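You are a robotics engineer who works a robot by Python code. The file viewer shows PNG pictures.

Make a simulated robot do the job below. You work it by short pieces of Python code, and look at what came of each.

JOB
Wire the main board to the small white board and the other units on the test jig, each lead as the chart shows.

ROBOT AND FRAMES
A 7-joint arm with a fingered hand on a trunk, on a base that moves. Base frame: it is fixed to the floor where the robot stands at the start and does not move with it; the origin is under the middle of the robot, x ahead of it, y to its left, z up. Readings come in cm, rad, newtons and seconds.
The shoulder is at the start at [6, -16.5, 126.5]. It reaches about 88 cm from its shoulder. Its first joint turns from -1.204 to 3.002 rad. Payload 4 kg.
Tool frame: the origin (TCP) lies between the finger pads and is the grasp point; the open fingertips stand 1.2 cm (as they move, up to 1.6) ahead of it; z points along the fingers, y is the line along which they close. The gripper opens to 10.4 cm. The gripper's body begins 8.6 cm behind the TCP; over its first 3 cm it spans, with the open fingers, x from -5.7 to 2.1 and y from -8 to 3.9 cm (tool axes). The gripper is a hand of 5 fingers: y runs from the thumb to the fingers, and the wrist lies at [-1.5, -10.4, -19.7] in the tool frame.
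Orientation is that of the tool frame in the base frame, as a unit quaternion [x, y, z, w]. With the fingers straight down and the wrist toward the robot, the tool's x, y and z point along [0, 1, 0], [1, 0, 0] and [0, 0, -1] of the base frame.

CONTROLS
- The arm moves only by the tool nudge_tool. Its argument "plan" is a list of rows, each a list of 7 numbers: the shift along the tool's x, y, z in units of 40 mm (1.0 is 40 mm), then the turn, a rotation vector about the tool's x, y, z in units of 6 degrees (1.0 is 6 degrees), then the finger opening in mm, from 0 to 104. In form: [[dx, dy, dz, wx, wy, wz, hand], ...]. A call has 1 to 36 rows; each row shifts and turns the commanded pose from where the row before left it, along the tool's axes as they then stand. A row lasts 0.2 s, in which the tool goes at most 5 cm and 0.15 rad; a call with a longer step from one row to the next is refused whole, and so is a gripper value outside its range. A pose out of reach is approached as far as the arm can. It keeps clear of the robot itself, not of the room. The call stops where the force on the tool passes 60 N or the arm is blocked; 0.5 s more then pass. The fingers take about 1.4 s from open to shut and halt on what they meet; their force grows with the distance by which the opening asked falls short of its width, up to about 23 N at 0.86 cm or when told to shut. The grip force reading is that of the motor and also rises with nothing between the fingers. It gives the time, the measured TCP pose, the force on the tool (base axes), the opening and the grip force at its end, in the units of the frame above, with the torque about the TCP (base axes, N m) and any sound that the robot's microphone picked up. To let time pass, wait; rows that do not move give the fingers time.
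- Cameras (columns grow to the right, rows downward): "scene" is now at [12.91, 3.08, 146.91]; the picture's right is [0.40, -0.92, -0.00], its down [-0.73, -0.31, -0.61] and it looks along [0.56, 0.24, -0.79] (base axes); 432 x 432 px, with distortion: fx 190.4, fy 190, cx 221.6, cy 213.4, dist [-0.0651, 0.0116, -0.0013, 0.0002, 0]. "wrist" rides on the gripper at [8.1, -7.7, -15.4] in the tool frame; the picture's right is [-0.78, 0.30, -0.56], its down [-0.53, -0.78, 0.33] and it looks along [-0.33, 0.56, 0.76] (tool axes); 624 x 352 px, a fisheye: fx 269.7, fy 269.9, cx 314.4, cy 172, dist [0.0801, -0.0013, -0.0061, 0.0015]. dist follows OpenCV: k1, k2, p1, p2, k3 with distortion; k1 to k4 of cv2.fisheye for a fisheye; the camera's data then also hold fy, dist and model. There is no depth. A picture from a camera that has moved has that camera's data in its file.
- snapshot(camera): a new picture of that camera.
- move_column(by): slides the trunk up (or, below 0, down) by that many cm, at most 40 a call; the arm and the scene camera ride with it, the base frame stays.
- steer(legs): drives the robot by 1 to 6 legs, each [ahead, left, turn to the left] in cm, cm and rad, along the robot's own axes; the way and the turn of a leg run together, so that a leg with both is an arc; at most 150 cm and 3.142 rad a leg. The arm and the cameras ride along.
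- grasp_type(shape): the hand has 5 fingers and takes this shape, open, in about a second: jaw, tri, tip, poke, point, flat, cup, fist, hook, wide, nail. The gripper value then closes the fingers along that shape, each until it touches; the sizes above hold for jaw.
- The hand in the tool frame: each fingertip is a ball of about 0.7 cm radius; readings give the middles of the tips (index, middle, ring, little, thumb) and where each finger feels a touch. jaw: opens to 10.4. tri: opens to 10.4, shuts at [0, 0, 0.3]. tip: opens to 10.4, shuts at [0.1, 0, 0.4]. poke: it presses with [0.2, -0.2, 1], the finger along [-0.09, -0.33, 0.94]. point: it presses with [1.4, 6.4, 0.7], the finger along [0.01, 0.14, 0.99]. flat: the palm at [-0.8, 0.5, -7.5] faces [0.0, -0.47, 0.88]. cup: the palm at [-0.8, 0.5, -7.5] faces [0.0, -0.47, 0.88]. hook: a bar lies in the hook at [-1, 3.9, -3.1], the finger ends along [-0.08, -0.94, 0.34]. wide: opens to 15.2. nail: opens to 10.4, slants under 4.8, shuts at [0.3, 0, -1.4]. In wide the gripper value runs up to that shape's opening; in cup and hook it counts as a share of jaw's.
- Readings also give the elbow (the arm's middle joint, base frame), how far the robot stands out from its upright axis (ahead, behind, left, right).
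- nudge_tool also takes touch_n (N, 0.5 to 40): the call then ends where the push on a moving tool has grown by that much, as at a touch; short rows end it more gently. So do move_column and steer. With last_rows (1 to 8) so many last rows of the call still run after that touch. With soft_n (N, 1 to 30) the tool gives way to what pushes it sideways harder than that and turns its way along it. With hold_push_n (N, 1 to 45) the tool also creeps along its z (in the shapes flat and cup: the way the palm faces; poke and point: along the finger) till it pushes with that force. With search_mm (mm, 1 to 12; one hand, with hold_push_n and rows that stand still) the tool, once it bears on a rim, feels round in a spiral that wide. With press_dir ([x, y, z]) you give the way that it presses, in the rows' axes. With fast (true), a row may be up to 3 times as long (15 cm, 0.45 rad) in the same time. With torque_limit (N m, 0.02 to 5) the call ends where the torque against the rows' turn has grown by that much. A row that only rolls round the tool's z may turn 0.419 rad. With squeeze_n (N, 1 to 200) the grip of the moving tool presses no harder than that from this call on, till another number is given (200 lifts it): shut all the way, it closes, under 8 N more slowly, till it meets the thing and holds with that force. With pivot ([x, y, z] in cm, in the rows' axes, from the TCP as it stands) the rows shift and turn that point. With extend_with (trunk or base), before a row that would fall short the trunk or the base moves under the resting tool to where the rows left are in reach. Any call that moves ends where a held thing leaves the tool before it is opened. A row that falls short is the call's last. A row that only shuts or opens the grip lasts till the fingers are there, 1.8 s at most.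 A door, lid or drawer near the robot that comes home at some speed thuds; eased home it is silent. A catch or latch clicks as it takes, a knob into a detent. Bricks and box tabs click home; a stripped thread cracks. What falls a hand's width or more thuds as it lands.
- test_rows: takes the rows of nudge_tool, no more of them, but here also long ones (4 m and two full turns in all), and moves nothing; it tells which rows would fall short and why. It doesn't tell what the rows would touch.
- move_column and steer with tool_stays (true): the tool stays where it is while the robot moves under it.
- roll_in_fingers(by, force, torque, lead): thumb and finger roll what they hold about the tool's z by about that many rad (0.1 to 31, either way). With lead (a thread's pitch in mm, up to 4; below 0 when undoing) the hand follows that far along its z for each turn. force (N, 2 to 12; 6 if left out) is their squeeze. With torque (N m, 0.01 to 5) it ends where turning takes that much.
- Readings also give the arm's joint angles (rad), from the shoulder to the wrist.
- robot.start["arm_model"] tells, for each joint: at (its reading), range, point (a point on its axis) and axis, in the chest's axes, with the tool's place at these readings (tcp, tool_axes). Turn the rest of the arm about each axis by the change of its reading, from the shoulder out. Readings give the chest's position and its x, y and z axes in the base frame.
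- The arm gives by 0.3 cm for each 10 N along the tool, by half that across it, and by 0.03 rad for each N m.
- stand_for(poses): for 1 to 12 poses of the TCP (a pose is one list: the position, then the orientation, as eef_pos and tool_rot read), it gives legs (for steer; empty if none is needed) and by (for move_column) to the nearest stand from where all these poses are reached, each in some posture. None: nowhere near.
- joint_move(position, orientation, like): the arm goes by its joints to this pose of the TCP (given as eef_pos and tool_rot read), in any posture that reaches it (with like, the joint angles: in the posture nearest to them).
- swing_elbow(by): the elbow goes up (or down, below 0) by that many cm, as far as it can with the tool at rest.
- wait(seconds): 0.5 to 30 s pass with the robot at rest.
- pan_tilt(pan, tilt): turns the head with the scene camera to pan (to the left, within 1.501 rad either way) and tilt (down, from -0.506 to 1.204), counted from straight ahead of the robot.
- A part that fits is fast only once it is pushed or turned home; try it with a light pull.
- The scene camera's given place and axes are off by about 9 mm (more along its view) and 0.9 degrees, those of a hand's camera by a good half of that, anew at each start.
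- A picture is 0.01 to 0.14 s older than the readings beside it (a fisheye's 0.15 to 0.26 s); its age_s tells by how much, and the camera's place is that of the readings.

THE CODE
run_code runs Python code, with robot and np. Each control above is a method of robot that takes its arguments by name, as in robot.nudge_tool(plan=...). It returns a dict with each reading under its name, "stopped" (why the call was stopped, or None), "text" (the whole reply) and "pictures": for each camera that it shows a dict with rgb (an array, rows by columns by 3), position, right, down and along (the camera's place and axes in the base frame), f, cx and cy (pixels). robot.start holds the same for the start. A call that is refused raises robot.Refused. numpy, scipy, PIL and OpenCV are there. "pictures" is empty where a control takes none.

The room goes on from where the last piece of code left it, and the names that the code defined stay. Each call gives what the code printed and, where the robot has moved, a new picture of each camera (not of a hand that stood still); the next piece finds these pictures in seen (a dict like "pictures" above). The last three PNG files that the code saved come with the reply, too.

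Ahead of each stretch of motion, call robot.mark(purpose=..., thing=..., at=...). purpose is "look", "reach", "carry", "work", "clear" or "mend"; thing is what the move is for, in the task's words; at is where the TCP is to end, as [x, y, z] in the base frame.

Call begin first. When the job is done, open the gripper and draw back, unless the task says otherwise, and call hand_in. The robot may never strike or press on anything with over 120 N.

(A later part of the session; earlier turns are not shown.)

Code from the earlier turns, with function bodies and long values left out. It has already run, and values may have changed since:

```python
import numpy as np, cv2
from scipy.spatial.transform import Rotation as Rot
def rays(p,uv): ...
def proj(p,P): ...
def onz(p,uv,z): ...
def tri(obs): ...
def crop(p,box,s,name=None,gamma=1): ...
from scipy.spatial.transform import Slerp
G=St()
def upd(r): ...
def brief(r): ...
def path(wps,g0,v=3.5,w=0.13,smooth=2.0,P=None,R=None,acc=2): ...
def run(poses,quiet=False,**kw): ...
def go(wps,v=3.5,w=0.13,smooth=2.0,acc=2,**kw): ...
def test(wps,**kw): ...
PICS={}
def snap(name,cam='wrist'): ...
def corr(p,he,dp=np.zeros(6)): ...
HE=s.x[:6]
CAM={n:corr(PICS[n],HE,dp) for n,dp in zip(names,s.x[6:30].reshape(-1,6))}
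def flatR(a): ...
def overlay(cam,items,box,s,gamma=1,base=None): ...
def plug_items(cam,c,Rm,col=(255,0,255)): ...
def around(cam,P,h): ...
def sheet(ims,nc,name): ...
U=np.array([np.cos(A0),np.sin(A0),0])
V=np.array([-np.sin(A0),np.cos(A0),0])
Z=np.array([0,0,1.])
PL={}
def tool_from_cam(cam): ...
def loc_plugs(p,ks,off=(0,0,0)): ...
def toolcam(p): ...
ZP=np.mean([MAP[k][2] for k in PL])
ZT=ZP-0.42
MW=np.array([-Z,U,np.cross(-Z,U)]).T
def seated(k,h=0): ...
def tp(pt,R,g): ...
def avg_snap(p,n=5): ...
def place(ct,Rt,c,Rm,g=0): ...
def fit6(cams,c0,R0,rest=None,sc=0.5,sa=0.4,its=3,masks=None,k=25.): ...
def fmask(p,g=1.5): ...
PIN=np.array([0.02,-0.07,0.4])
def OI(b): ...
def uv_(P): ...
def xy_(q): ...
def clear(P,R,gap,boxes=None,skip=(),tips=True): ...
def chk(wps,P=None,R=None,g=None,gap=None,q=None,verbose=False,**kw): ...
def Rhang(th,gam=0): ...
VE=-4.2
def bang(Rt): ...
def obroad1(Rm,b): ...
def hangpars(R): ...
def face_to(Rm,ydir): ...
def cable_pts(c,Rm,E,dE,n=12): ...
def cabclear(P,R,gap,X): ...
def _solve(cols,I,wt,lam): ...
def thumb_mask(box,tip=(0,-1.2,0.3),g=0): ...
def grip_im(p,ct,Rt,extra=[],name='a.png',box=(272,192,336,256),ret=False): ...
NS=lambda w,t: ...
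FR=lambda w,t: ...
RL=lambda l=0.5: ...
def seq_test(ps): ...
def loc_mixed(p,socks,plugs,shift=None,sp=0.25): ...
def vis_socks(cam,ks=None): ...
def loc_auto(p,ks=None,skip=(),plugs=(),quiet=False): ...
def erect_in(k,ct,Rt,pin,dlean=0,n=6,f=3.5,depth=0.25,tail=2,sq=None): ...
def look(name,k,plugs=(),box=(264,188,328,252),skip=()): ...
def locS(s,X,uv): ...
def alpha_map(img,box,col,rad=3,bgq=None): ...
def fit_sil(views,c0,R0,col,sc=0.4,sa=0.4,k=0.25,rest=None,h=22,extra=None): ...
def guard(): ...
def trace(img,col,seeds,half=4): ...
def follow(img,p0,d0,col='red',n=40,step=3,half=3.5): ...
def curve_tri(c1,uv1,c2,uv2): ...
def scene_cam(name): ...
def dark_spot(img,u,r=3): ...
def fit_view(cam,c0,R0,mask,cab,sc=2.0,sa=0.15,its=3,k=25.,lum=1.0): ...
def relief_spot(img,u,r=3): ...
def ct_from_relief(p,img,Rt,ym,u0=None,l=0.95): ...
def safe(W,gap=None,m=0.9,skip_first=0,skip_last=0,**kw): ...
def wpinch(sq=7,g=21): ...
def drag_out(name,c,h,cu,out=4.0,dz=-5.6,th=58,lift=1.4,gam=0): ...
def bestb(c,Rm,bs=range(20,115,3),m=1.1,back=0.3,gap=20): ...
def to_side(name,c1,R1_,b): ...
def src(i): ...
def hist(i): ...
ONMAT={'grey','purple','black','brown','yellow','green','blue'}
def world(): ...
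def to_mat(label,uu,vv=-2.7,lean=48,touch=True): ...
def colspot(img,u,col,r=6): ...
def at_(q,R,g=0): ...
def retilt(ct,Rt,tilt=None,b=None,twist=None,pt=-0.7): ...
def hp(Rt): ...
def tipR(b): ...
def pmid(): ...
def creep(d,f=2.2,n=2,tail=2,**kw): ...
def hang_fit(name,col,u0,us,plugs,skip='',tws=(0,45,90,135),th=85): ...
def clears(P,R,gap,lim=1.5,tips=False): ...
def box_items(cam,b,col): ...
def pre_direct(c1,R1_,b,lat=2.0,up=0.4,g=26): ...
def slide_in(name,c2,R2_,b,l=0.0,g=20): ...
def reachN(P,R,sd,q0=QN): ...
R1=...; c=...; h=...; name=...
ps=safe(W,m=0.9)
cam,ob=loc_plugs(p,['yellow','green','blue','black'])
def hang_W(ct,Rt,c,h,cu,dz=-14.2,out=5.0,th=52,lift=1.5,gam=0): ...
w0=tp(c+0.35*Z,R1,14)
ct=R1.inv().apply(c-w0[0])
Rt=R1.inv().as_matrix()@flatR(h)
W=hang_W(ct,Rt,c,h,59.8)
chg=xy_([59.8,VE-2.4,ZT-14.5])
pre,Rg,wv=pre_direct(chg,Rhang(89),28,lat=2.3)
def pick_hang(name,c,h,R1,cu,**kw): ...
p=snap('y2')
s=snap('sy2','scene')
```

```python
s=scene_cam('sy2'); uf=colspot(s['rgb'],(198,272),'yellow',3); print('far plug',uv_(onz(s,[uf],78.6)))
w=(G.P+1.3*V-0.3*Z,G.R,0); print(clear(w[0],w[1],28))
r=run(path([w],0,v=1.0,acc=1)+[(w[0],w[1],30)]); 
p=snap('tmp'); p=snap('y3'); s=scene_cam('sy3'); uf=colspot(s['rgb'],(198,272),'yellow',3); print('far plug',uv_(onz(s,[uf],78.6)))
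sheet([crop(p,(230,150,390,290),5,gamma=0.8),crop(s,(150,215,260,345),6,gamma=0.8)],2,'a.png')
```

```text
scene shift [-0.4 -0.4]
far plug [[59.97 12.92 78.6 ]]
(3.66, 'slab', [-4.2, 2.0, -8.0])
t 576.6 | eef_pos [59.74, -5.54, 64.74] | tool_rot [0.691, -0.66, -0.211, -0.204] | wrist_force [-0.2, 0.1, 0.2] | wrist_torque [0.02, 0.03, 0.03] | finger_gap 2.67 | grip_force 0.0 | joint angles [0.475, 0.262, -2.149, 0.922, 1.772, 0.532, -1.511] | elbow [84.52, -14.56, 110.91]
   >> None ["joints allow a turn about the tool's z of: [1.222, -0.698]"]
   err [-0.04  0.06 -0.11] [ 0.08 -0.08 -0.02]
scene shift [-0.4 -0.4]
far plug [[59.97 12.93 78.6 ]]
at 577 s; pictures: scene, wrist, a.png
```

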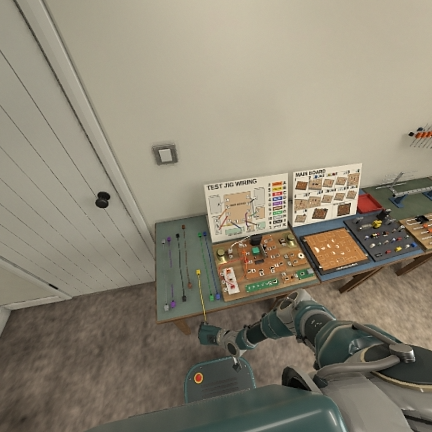

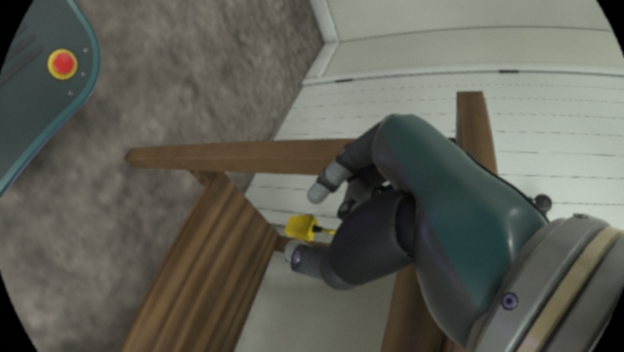

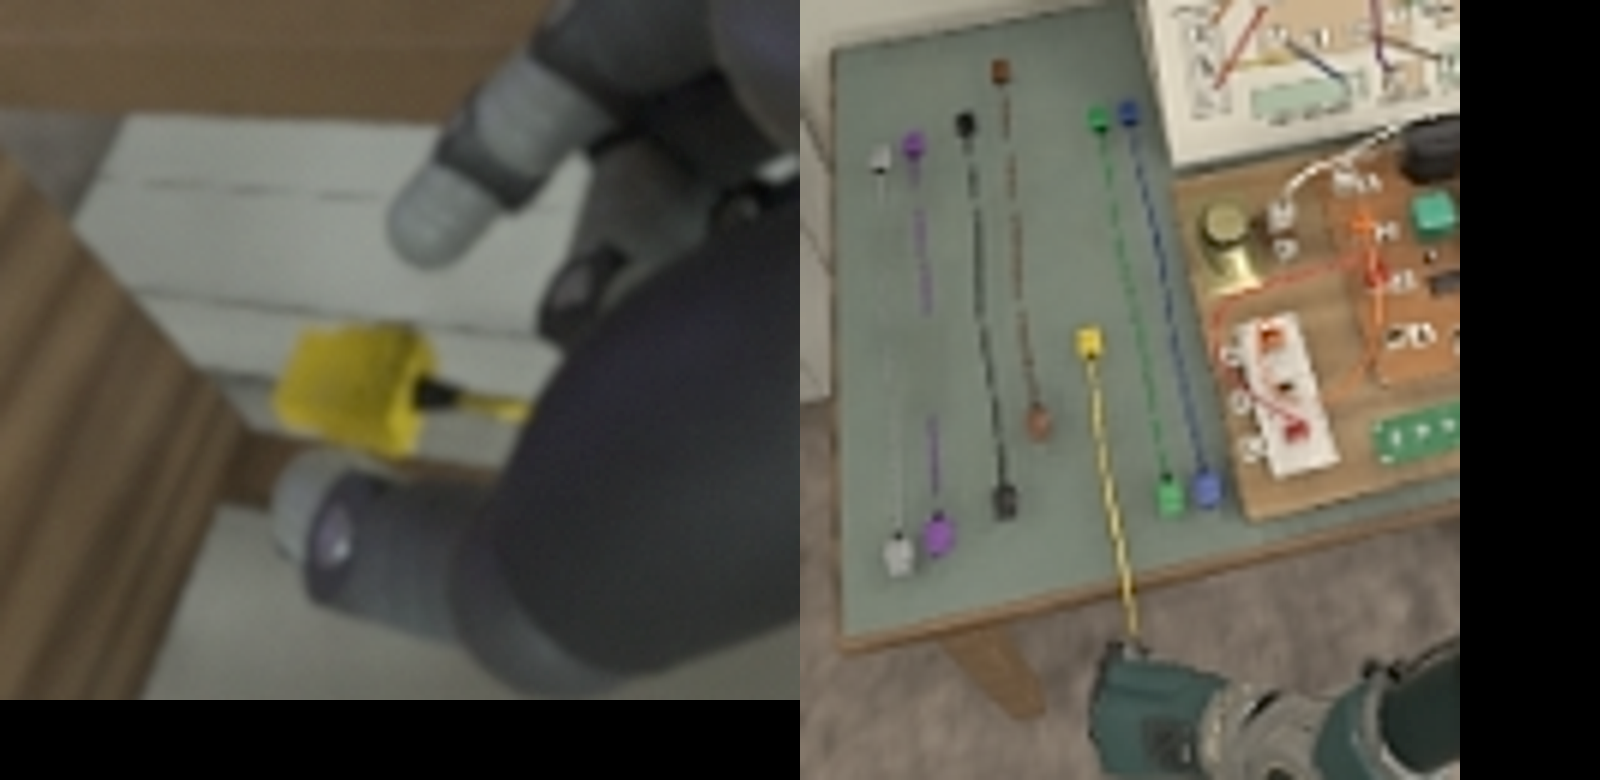

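```python
def first_fit(n,u0,cu,tws=(-25,0,25)):
    p=PICS[n]; cam=corr(p,HE); cam['rgb']=avg_snap(p,3).astype(np.uint8); CAM[n]=cam
    d=rays(cam,u0)[0]; X=cam['position']+d*(cu-cam['position']@U)/(d@U); res=[]; ims=[]
    for tw in tws:
        c_,R_,e=fit6([cam],X,Rot.from_rotvec(np.radians(tw)*Z).as_matrix()@Rhang(88),sc=0.2,sa=0.25,masks=[fmask(p,0.5)]); res.append((e,c_,R_)); print(tw,uv_(c_),hangpars(R_),round(e,2))
        ims.append(overlay(cam,plug_items(cam,c_,R_),around(cam,X,22),8,0.8))
    sheet(ims,3,'a.png'); return min(res,key=lambda t:t[0])[1:]
c1,R1_=first_fit('y3',(303,228),59.7)
print([(b,clear(*tp(c1,obroad1(face_to(R1_,V+0.3*U),b),20))[0]) for b in (18,22,26,30,35)])
```

```text
-25 [59.66 -7.81 64.24] droop 82 gam 137 t-yaw -4 t_z -0.09 8.71
0 [59.63 -7.76 64.23] droop 81 gam 137 t-yaw -4 t_z -0.11 8.7
25 [59.71 -8.03 64.42] droop 77 gam 132 t-yaw 26 t_z -0.22 9.52
[(18, 1.97), (22, 2.13), (26, 2.32), (30, 2.55), (35, 2.87)]
at 577 s; pictures: a.png
```

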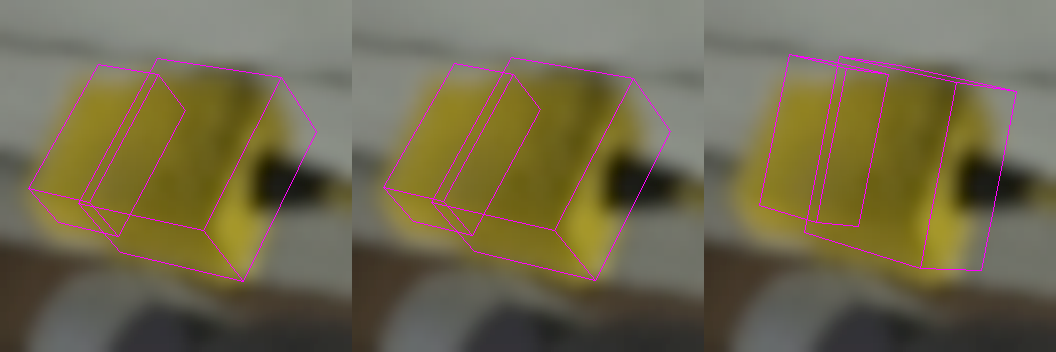

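```python
c1,R1_,e=fit6([CAM['y3']],xy_([59.2,-6.9,63.9]),Rhang(88),sc=1.0,sa=0.15,masks=[fmask(p,0.5)]); print(uv_(c1),hangpars(R1_),e)
def around_to_side(name,c1,R1_,b,lat=2.6,ue=None):
    pre,Rg,wv=pre_direct(c1,R1_,b,lat=lat); sl=Slerp([0,1],Rot.concatenate([G.R,Rg])); zt=G.R.apply([0,0,1.])
    X=cable_pts(c1,R1_,xy_([uv_(c1)[0] if ue is None else ue,VE-0.2,78.4]),(0.7*V+0.7*Z),n=20); X=np.vstack([X,c1+0.8*R1_[:,1],c1-0.8*R1_[:,1],c1+1.3*R1_[:,0]])
    for o in (2.5,3.5,4.5,6):
        W=[(G.P-2.2*V+0.6*Z+0.2*U,sl(0.05),30),tp(c1+0.8*Z+3.6*U-(o+1)*V,sl(0.5),28),tp(c1+0.5*Z+(lat+1.6)*wv-0.8*V,sl(0.9),26),pre]
        ps=path(W,G.g,w=0.145,smooth=2.5,v=2.5); cl=[clear(p_,r_,g_)[0] for p_,r_,g_ in ps]; cc=[cabclear(p_,r_,g_,X)[0] for p_,r_,g_ in ps]
        if min(cl)>1.2 and min(cc[2:])>0.5: break
    t=seq_test(ps); print(o,cl,cc,t); chk(W,w=0.145,smooth=2.5,v=2.5)
    if t.startswith('every') and min(cl)>1.1:
        robot.mark(purpose="reach",thing=name+" lead, near plug, by its broad faces",at=tp(c1,Rg,0)[0].tolist()); return run(ps)
Rn=Rhang(89); r=around_to_side(name,xy_([59.3,-6.9,63.9]),Rn,27)
if r: p=snap('tmp'); p=snap('y4'); crop(p,(230,150,390,290),6,'a.png',gamma=0.8)
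```

```text
[59.33 -7.18 64.15] droop 62 gam 143 t-yaw -2 t_z -0.38 7.471754710462941
6 [4.03, 4.57, 4.88, 4.88, 4.86, 4.95, 4.98, 4.57, 3.72, 2.81, 2.33, 1.84, 1.16, 1.08, 1.05] [0.21, 0.94, 1.33, 1.9, 2.59, 3.3, 3.71, 3.55, 2.58, 1.83, 1.84, 1.9, 2.08, 1.99, 1.7] every row is in reach
rows 15 clear [4.03, 4.57, 4.88, 4.88, 4.86, 4.95, 4.98, 4.57, 3.72, 2.81, 2.33, 1.84, 1.16, 1.08, 1.05] min (1.05, 'slab', [0.7, 1.2, -8.5]) arm (8.0, 'slab') ik 0.0 margin 0.42 q [ 0.36  0.35 -1.82  0.89  1.96  0.49 -0.09]
at 577 s; pictures: scene, wrist
```

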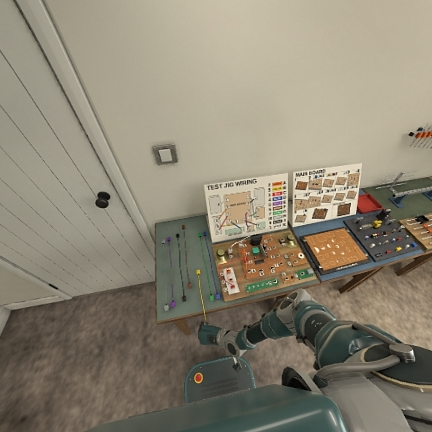

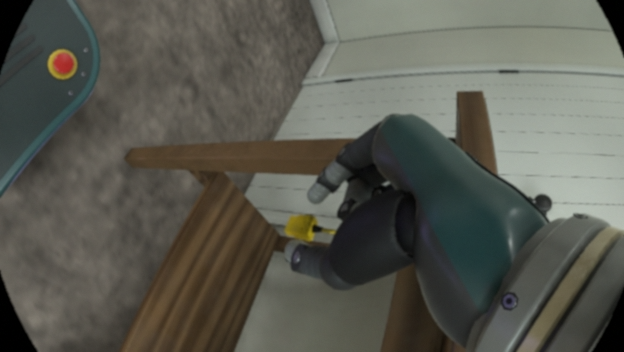

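```python
r=around_to_side(name,xy_([59.3,-7.3,63.7]),Rn,29)
if r: p=snap('tmp'); p=snap('y4'); crop(p,(230,150,390,290),6,'a.png',gamma=0.8)
```

```text
3.5 [4.01, 4.46, 4.5, 4.2, 3.82, 3.55, 3.38, 3.11, 2.75, 2.38, 2.25, 2.34, 1.89, 1.55, 1.54, 1.54] [-0.07, 0.64, 0.67, 0.97, 1.19, 1.7, 1.79, 1.83, 1.45, 1.27, 1.58, 1.77, 2.01, 2.14, 1.99, 1.71] every row is in reach
rows 16 clear [4.01, 4.46, 4.5, 4.2, 3.82, 3.55, 3.38, 3.11, 2.75, 2.38, 2.25, 2.34, 1.89, 1.55, 1.54, 1.54] min (1.54, 'slab', [0.8, 2.0, -8.0]) arm (8.2, 'slab') ik 0.0 margin 0.42 q [ 0.37  0.34 -1.87  0.85  1.88  0.51  0.06]
t 580.4 | eef_pos [62.38, -4.21, 64.35] | tool_rot [-0.02, 0.968, -0.015, -0.25] | wrist_force [0.1, -0.5, 0.7] | wrist_torque [-0.01, 0.04, -0.02] | finger_gap 2.4 | grip_force 0.1 | joint angles [0.349, 0.342, -1.824, 0.86, 1.866, 0.497, 0.021] | elbow [86.87, -18.2, 109.82]
   >> None ["joints allow a turn about the tool's z of: [0.698, -0.698]"]
   err [-0.    0.08 -0.09] [-0.09 -0.02 -0.04]
at 580 s; pictures: scene, wrist, a.png
```

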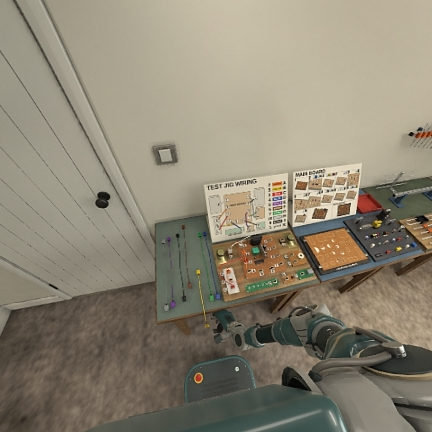

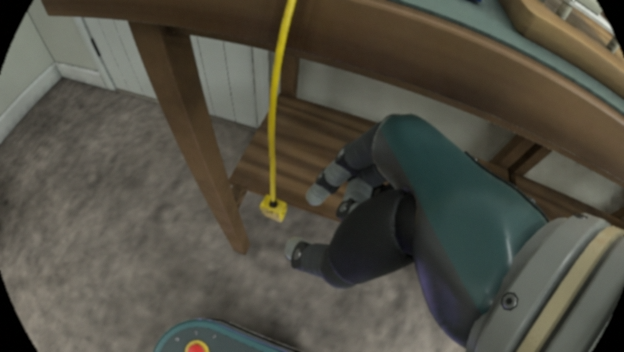

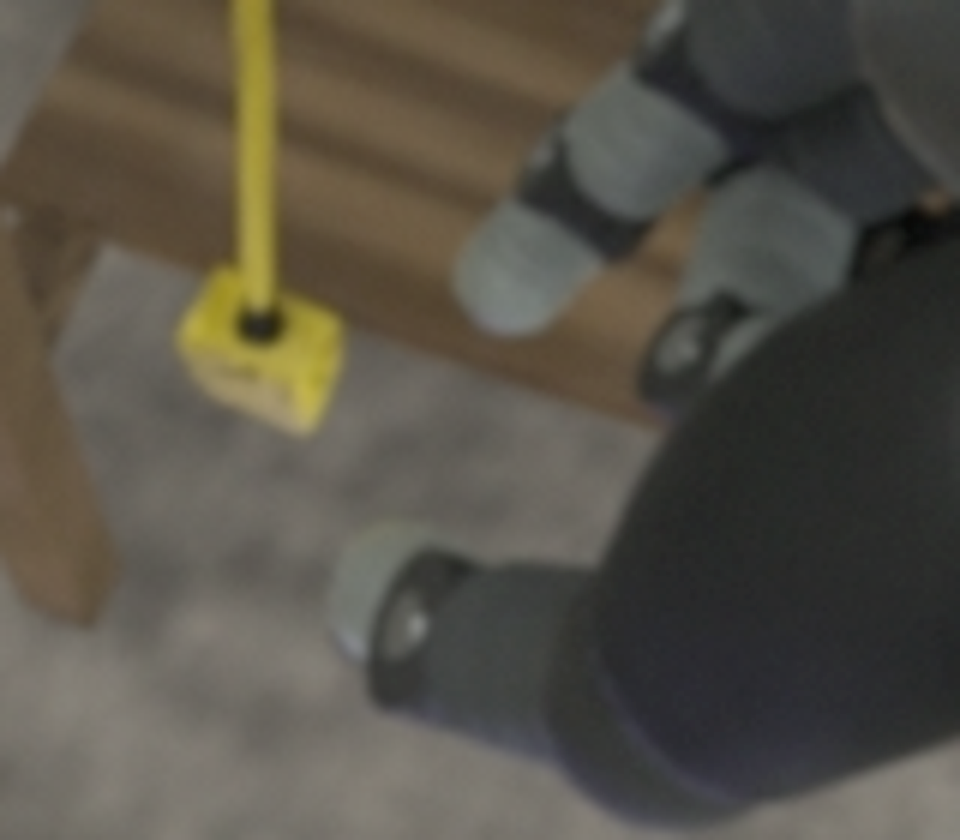

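```python
def rspot(img,u,col,r=2):
    ch={'yellow':0,'orange':0,'red':0,'brown':0,'green':1,'blue':2,'purple':2,'grey':1,'black':1}[col]
    return dark_spot(img.astype(np.float32)[...,ch:ch+1].repeat(3,2),u,r)
p=PICS['y4']; cam=corr(p,HE); cam['rgb']=avg_snap(p,3).astype(np.uint8); CAM['y4']=cam; s=scene_cam('sy4')
u1=rspot(CAM['y3']['rgb'],(316.5,228.5),name); u2=rspot(cam['rgb'],(273,204),name); u3=colspot(s['rgb'],(205.5,326),name,2); print(u1,u2,u3)
X1,e=tri([(CAM['y3'],u1),(cam,u2)]); print(uv_(X1+0.9*Rn[:,0]),e, proj(s,X1+0.9*Rn[:,0]))
c2,R2_,e=fit6([CAM['y3'],cam],X1+0.9*Rn[:,0],Rn,sc=0.3,sa=0.15,masks=[fmask(PICS['y3'],0.5),None]); print(uv_(c2),hangpars(R2_),e)
c3,R3,e=fit6([cam],c2,R2_,sc=0.1,sa=0.15); print('single',uv_(c3),hangpars(R3),e)
sheet([overlay(cm,plug_items(cm,c_,R_),around(cm,c_,22),8,0.7) for cm,c_,R_ in ((CAM['y3'],c2,R2_),(cam,c2,R2_),(cam,c3,R3))],3,'a.png')
```

```text
scene shift [-0.4 -0.4]
[316.39 228.51] [273.32 204.13] [206.61 325.34]
[59.44 -7.12 63.88] [array([-0.1,  0.7]), array([-0.8,  0. ])] [[206.12 325.63]]
[59.36 -6.98 63.78] droop 87 gam 171 t-yaw -8 t_z -0.05 8.193649288041922
single [59.42 -6.97 63.81] droop 88 gam 170 t-yaw -9 t_z -0.04 5.641900623728655
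at 580 s; pictures: a.png
```

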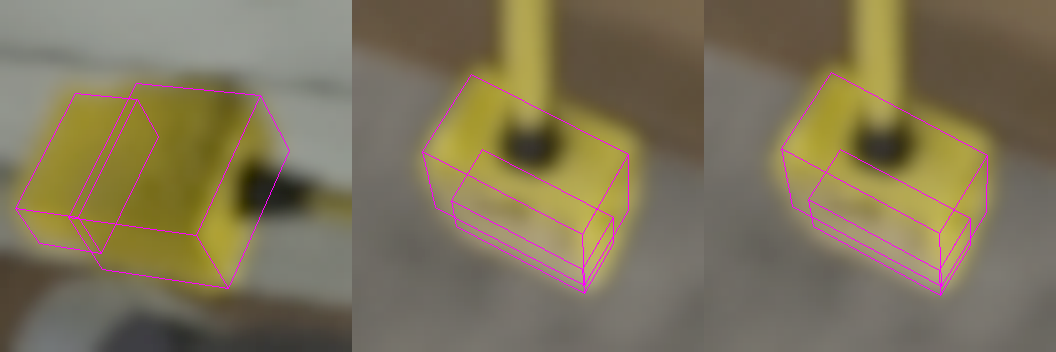

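```python
R2_=face_to(R3,V+0.3*U); c2=c3.copy()
def slide_in(name,c2,R2_,b,col,l=0.0,g=20):
    Rg=obroad1(R2_,b); wv=R2_[:,1]*np.sign(R2_[:,1]@-Rg.apply([1.,0,0])); tgt=c2+l*R2_[:,0]
    W=[tp(tgt+1.3*wv,Rg,22),tp(tgt,Rg,g)]; ps=safe(W,m=1.0,v=1.0,smooth=1)
    if not ps: return
    r=run(ps,touch_n=4); p=snap('tmp'); p=snap(name); tc=toolcam(p); img=avg_snap(p,3)
    ct=Rg.inv().apply(c2-W[-1][0]); Rt=Rg.inv().as_matrix()@R2_; rel=ct-0.9*Rt[:,0]
    u=rspot(img,proj(tc,rel)[0],col,3); d=rays(tc,u)[0]; X=tc['position']+d*((rel-tc['position'])@Rt[:,0])/(d@Rt[:,0]); ct=X+0.9*Rt[:,0]
    print('ct',ct,'pin in plug',Rt.T@(PIN-ct)); grip_im(p,ct,Rt,extra=[((0,255,0),proj(tc,[PIN]))]); return ct,Rt
print([(b,clear(*tp(c2,obroad1(R2_,b),20))[0]) for b in (18,22,26,30,35)])
ct,Rt=slide_in('y5',c2,R2_,25,name)
```

```text
[(18, 1.47), (22, 1.64), (26, 1.86), (30, 2.1), (35, 2.45)]
rows 5 clear [1.64, 1.79, 1.87, 1.82, 1.8] every row is in reach OK
t 582.7 | eef_pos [59.93, -4.09, 64.2] | tool_rot [0.05, 0.974, 0.03, -0.22] | wrist_force [-0.3, 0.8, -0.1] | wrist_torque [-0.02, -0.04, -0.03] | finger_gap 2.03 | grip_force 0.1 | joint angles [0.283, 0.258, -1.751, 0.845, 2.11, 0.654, -0.232] | elbow [84.02, -19.88, 108.66]
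   >> None ["joints allow a turn about the tool's z of: [1.92, -1.047]"]
   err [0.05 0.04 0.03] [-0.15 -0.18  0.15]
ct [ 0.1  -0.05  0.44] pin in plug [-0.    0.09  0.02]
at 583 s; pictures: scene, wrist, a.png
```

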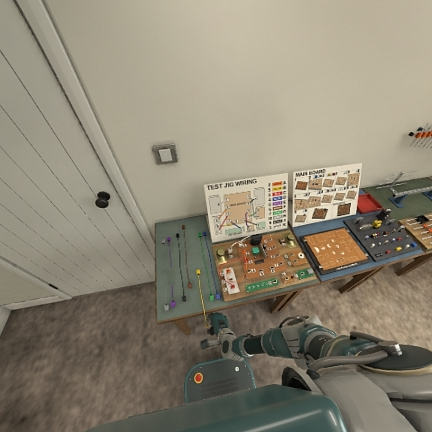

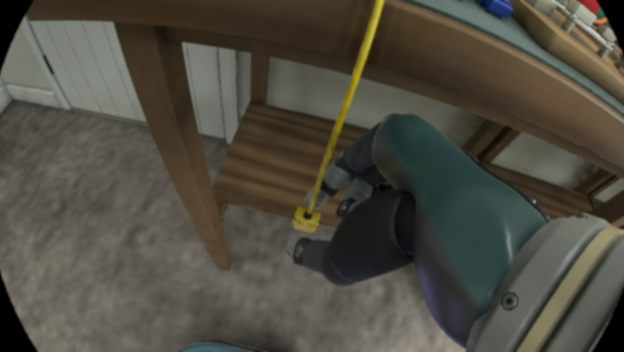

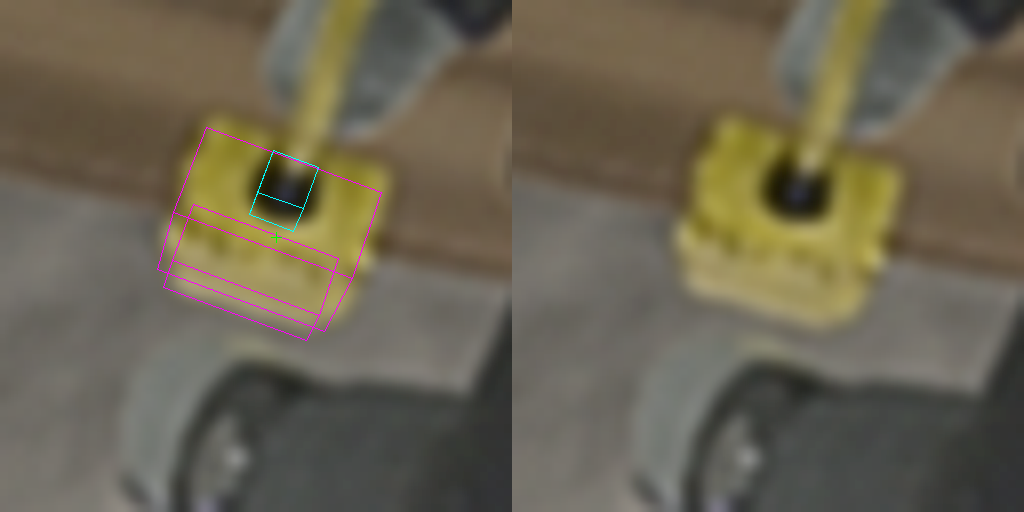

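```python
def close_on(n,col,dx=0,sq=7):
    global ct,Rt
    r=upd(robot.nudge_tool(plan=[[dx/4,0,0,0,0,0,0]],squeeze_n=sq)); G.g=0; brief(r); print(r['fingertips'])
    p=snap('tmp'); p=snap(n); tc=toolcam(p); pin=pmid(); img=avg_snap(p,3); rel=ct-0.9*Rt[:,0]
    u=rspot(img,proj(tc,rel)[0],col,3); d=rays(tc,u)[0]; X=tc['position']+d*((rel-tc['position'])@Rt[:,0])/(d@Rt[:,0]); ct=X+0.9*Rt[:,0]
    print('ct',ct,'pin in plug',Rt.T@(pin-ct),hp(tipR(bang(Rt)))); grip_im(p,ct,Rt)
close_on('y6',name,dx=0.05)
for P_,ln in (((58,-11,103),30),((56,-11,103),35),((54,-11.5,103),35),((58,-11,101),35),((58,-9,103),40)):
    W=[(G.P-3*V+5*Z,G.R,0),(np.array([58.5,-9,84.]),OI(30),0),(np.array(P_,float),OI(ln),0)]; print(P_,ln,seq_test(path(W,0))[:170])
```

```text
t 584.2 | eef_pos [60.02, -4.16, 64.22] | tool_rot [0.05, 0.974, 0.03, -0.22] | wrist_force [-0.3, 0.3, 0.7] | wrist_torque [0.01, 0.04, 0.0] | finger_gap 0.46 | grip_force 7.4 | joint angles [0.284, 0.26, -1.749, 0.852, 2.115, 0.654, -0.237] | elbow [84.44, -20.16, 108.78]
   >> None ['touch: [[0.04, 0.59, 0.36], -, -, -, [0.08, -0.29, 0.3]]', "joints allow a turn about the tool's z of: [1.92, -1.047]"]
[[0.09, 1.05, 0.35], [-0.86, -0.44, -5.24], [-2.5, -0.64, -6.01], [-3.58, -0.86, -6.58], [-0.02, -0.94, 0.25]]
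ct [0.09 0.03 0.43] pin in plug [-0.09  0.09 -0.08] b 25.0 tilt -2.2 twist 2.7
(58, -11, 103) 30 every row is in reach
(56, -11, 103) 35 every row is in reach
(54, -11.5, 103) 35 every row is in reach
(58, -11, 101) 35 every row is in reach
(58, -9, 103) 40 every row is in reach
at 584 s; pictures: scene, wrist, a.png
```

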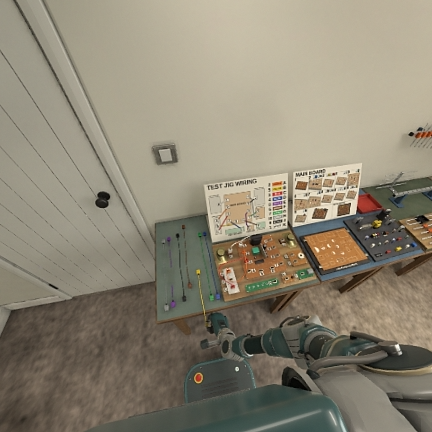

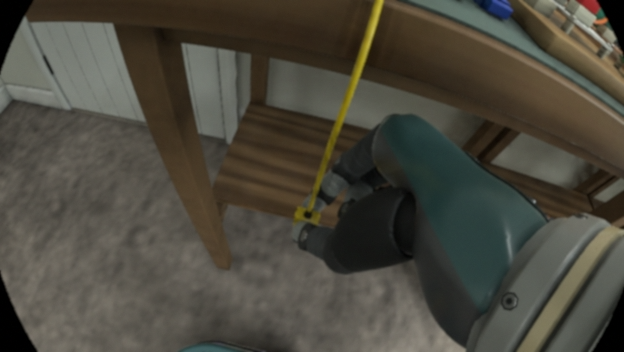

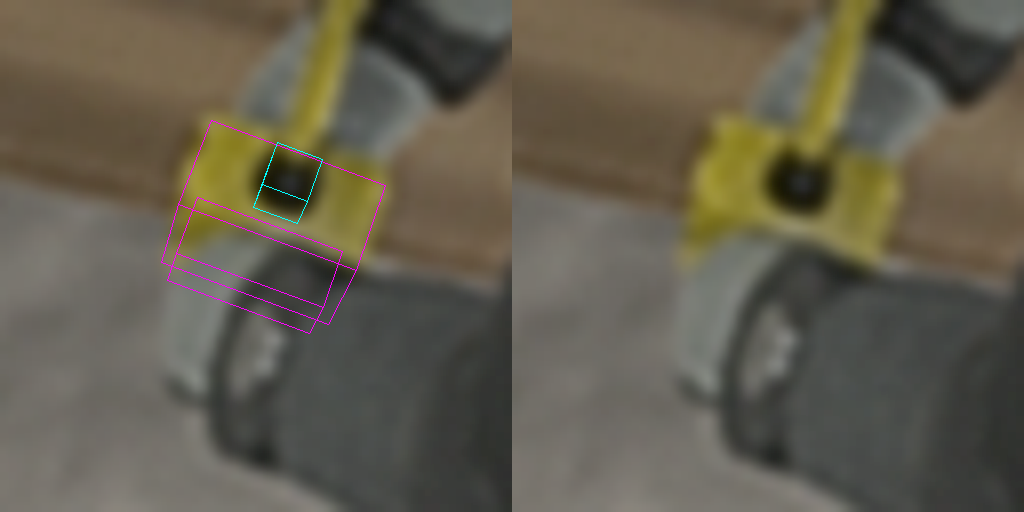

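```python
k='5'
for P_,ln in (((57,-12.5,104.5),35),((57,-12,104),35),((57,-11,103),35)):
    W=[(G.P-3*V+5*Z,G.R,0),(np.array([58.5,-10.5,82.]),OI(32),0),(np.array(P_,float),OI(ln),0)]; ps=safe(W,gap=7,v=3.2,m=1.0,acc=3)
    if ps: break
if ps:
    robot.mark(purpose="carry",thing="yellow lead, near plug, to socket 5",at=place(ct,Rt,seated(k,1.4),MW)[0].tolist())
    r=run(ps); p=snap('tmp'); p=snap('y7'); s=snap('sy7','scene'); sheet([crop(p,(200,80,400,280),4,gamma=0.8),crop(s,(150,215,260,345),6,gamma=0.8)],2,'a.png')
```

```text
rows 17 clear [1.51, 1.21, 1.53, 2.37, 3.07, 3.81, 5.47, 7.73, 9, 9, 9, 9, 9, 9, 9, 9, 9] would fall short: row 16, 17 (row 16: joint 4 at its end (1 is at the shoulder); short by 0.8 cm and 0.0 rad; the last pose is in reach with the trunk moved by -55.0 cm; with extend_with the robot loo NOT RUN
rows 16 clear [1.5, 1.22, 1.64, 2.47, 3.22, 4.17, 6.21, 8.65, 9, 9, 9, 9, 9, 9, 9, 9] would fall short: row 16 (row 16: joint 4 at its end (1 is at the shoulder); short by 0.5 cm and 0.0 rad; the last pose is in reach with the trunk moved by -55.0 cm; with extend_with the robot looks f NOT RUN
rows 16 clear [1.5, 1.22, 1.59, 2.43, 3.15, 4.0, 5.88, 8.25, 9, 9, 9, 9, 9, 9, 9, 9] every row is in reach OK
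t 588.3 | eef_pos [56.92, -10.99, 103.17] | tool_rot [-0.022, 0.953, -0.005, -0.302] | wrist_force [0.3, -0.4, 0.0] | wrist_torque [0.02, 0.01, 0.02] | finger_gap 0.42 | grip_force 7.0 | joint angles [0.559, 0.834, -1.791, 2.485, 2.742, 1.192, -1.075] | elbow [101.18, -16.26, 120.0]
   >> None ['touch: [[0.09, 0.57, 0.34], -, -, -, [-0.02, -0.28, 0.38]]', "joints allow a turn about the tool's z of: [0.175, -5.76]"]
   err [-0.08  0.01  0.17] [ 0.21  0.17 -0.12]
at 588 s; pictures: scene, wrist, a.png
```

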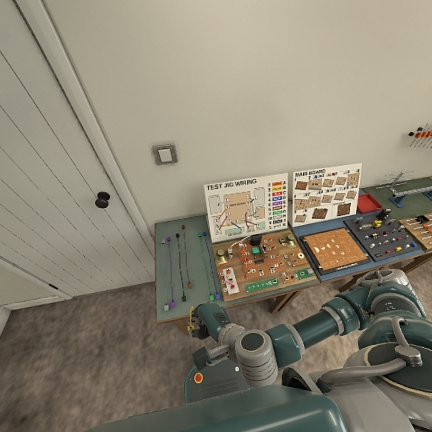

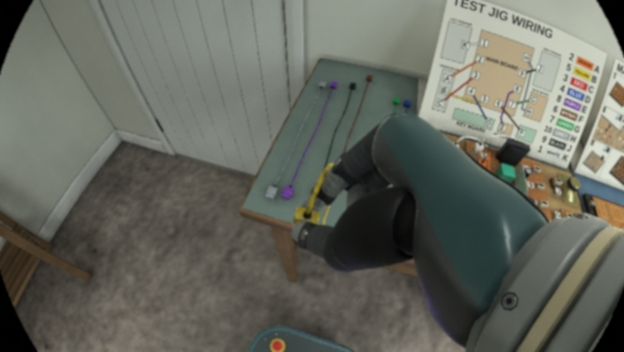

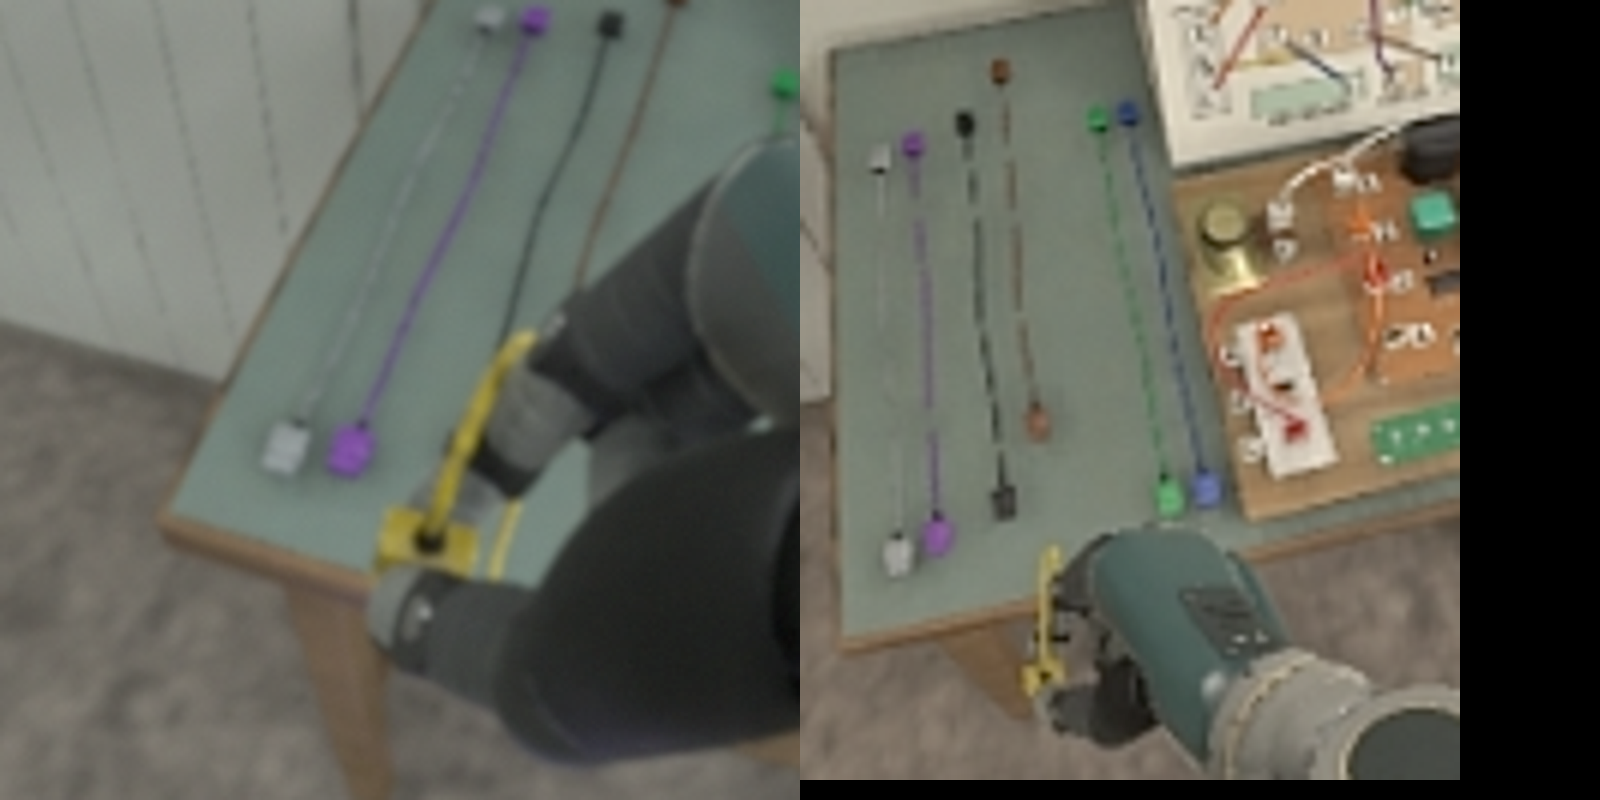

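```python
W=[(np.array([66.,-11,98]),OI(35),0),(np.array([80.,-9.5,94]),OI(34),0)]
ps=safe(W,gap=7,v=2.4,acc=3); chk(W,gap=7)
if ps:
    r=run(ps); p=snap('tmp'); p=snap('y8'); s=snap('sy8','scene'); sheet([crop(p,(160,120,400,330),3,gamma=0.8),crop(s,(180,260,300,370),6,gamma=0.8)],2,'a.png')
```

```text
rows 14 clear [9, 9, 9, 9, 9, 9, 9, 9, 9, 9, 9, 9, 9, 9] every row is in reach OK
rows 10 clear [9, 9, 9, 9, 9, 9, 9, 9, 9, 9] min (9, '', 0) arm (31.3, 'keyb') ik 0.47 margin 0.05 q [-0.07  1.43 -1.17  2.11  1.94  0.35 -0.28]
t 592.1 | eef_pos [80.02, -9.54, 93.79] | tool_rot [-0.021, 0.957, -0.009, -0.29] | wrist_force [-0.3, -0.4, -0.6] | wrist_torque [-0.01, 0.01, -0.01] | finger_gap 0.43 | grip_force 7.0 | joint angles [0.415, 1.435, -1.702, 2.117, 1.951, 0.424, -0.255] | elbow [111.05, -26.21, 134.73]
   >> None ['touch: [[0.16, 0.71, 0.32], -, -, -, [-0.03, -0.27, 0.44]]', "joints allow a turn about the tool's z of: [0.524, -5.061]"]
   err [ 0.02 -0.04 -0.21] [-0.28 -0.29 -0.09]
at 592 s; pictures: scene, wrist, a.png
```

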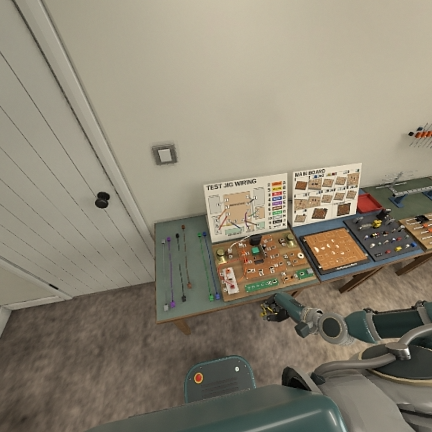

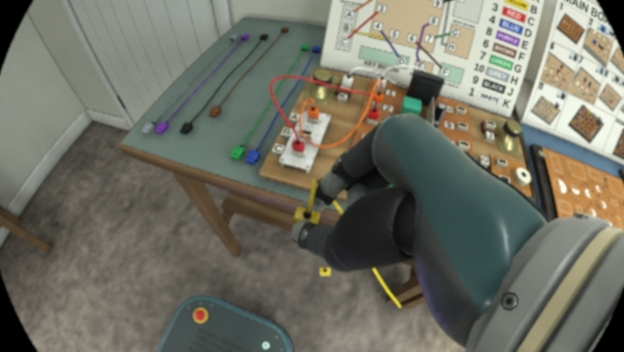

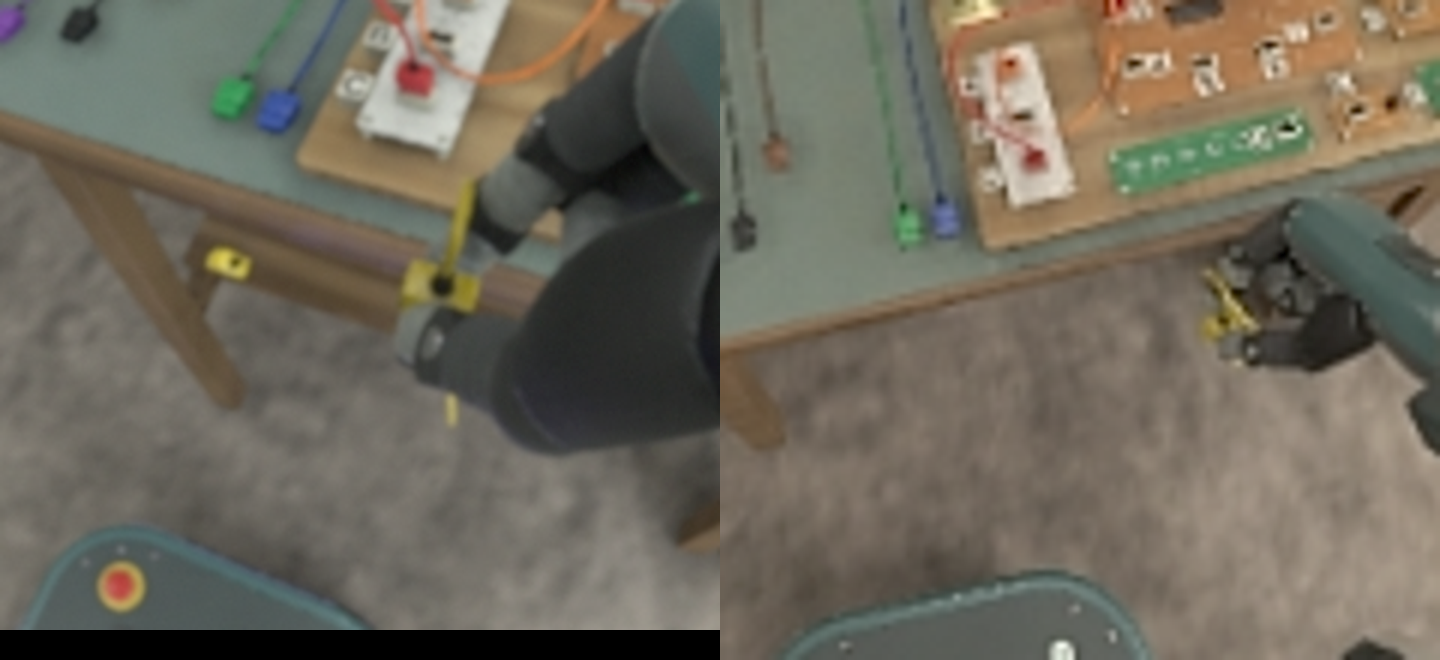

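```python
r=upd(robot.wait(seconds=1.5))
p=snap('tmp'); p=snap('y9'); s=snap('sy9','scene'); sheet([crop(p,(240,150,400,330),5,gamma=0.8),crop(s,(240,280,300,350),12,gamma=0.8)],2,'a.png')
```

```text
at 598 s; pictures: scene, wrist, a.png
```

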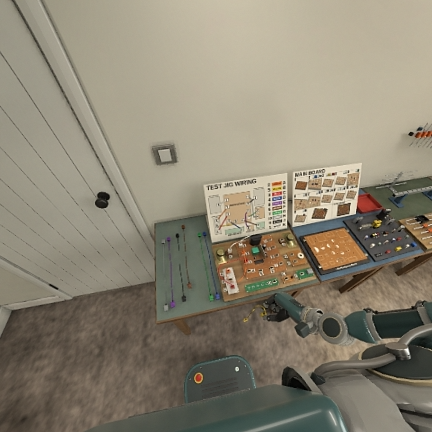

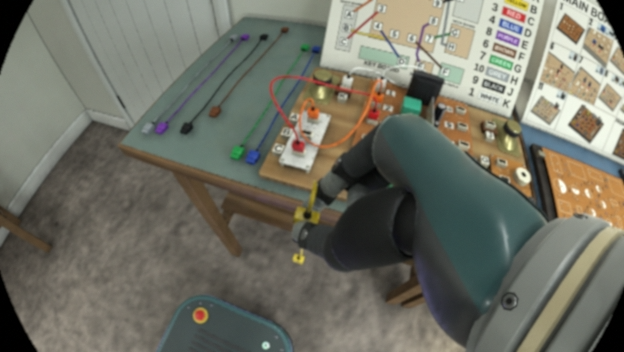

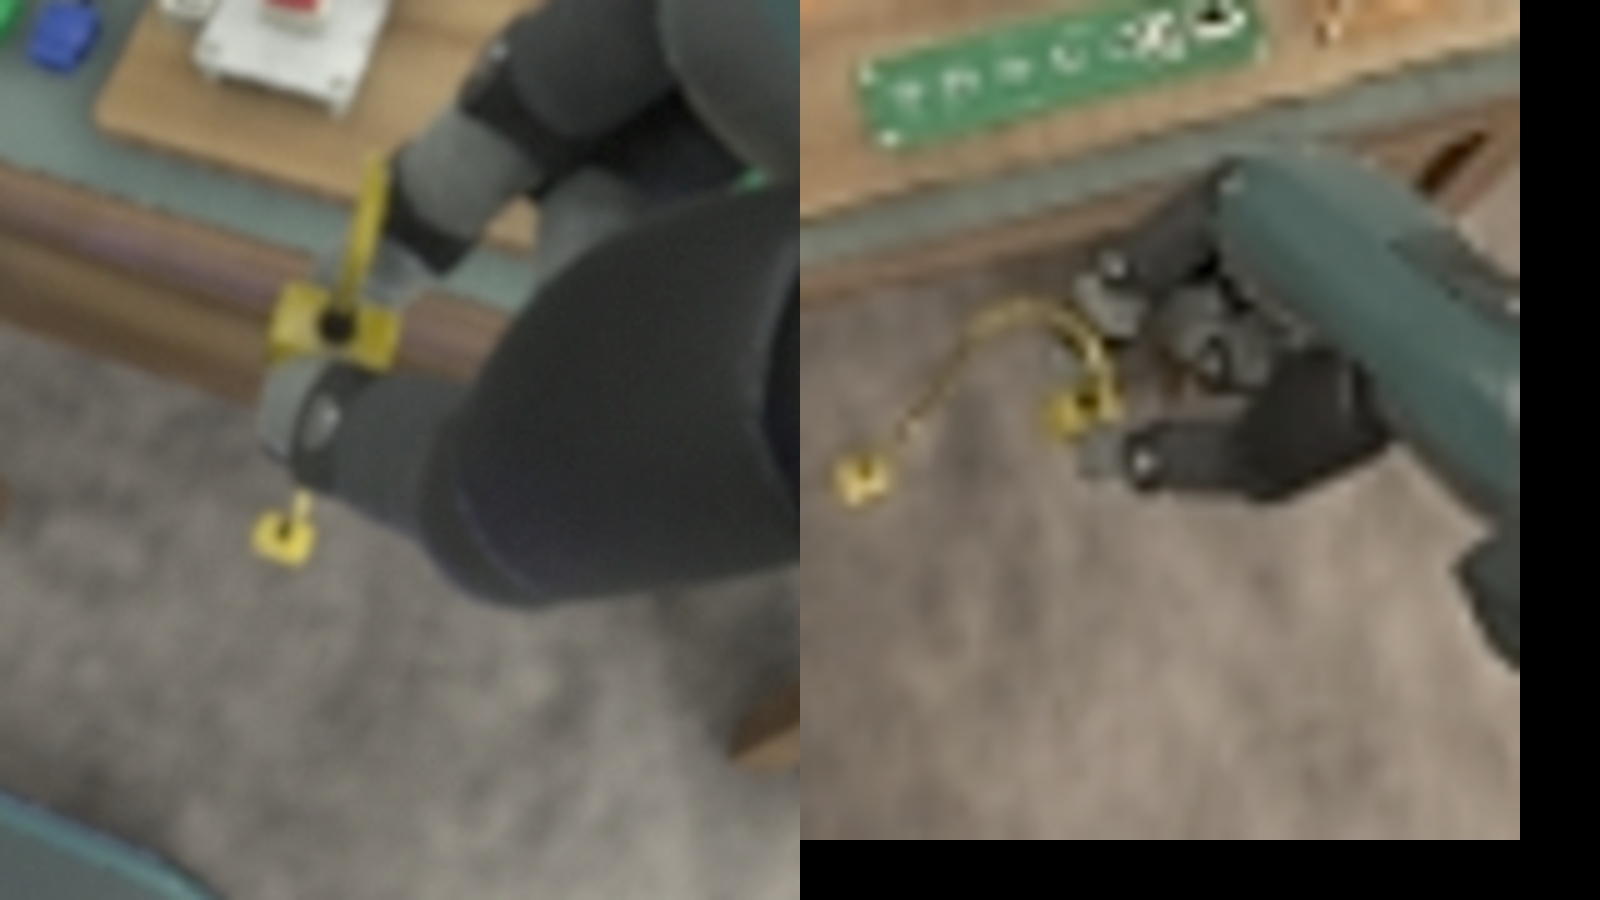

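```python
hv=place(ct,Rt,seated(k,0.71+0.8),MW); RA=hv[1]
W=[at_([87.3,-9.5,88],OI(35)),at_([88,-2.5,86.8],OI(34)),at_([87.8,3.5,85.2],OI(28)),hv]
ps=safe(W,gap=7,v=2.2,acc=3,m=0.9,smooth=2); chk(W,gap=7)
if ps:
    r=run(ps); print(r['fingertips']); p=snap('tmp'); p=look('y10',k,plugs=['green','blue'],box=(272,192,336,256))
```

```text
rows 16 clear [9, 9, 9, 9, 9, 9, 8.68, 7.12, 5.74, 4.78, 4.17, 3.53, 3.01, 2.19, 1.65, 1.39] every row is in reach OK
rows 10 clear [9, 9, 9, 9, 7.11, 5.05, 3.96, 2.94, 1.91, 1.39] min (1.39, 'S5', [0.0, -1.2, 0.4]) arm (14.5, 'recv2') ik 0.0 margin 0.44 q [ 0.71  1.04 -1.67  1.37  1.14  0.09  0.7 ]
t 604.5 | eef_pos [87.33, 10.63, 83.91] | tool_rot [-0.024, 0.976, -0.006, -0.216] | wrist_force [-0.8, -0.7, 0.4] | wrist_torque [0.0, 0.0, 0.0] | finger_gap 0.43 | grip_force 7.1 | joint angles [0.654, 1.058, -1.597, 1.396, 1.117, 0.058, 0.689] | elbow [106.2, -17.62, 126.09]
   >> None ['touch: [[0.08, 0.67, 0.38], -, -, -, [0.03, -0.28, 0.44]]', "joints allow a turn about the tool's z of: [0.0, 0.0]"]
   err [-0.08  0.02  0.21] [-0.08 -0.04  0.14]
[[0.13, 1.01, 0.4], [-0.86, -0.3, -5.77], [-2.5, -0.49, -6.57], [-3.64, -0.41, -7.13], [-0.02, -0.94, 0.25]]
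loc d [0.2  0.06 0.03] {'4': 0.1, 'B': 0.4, 'D': 0.1, 'green': 0.4, 'blue': 0.2}
nose [0.08 0.   0.93] pinch over socket [0.12 0.17 2.32]
at 605 s; pictures: scene, wrist, a.png
```

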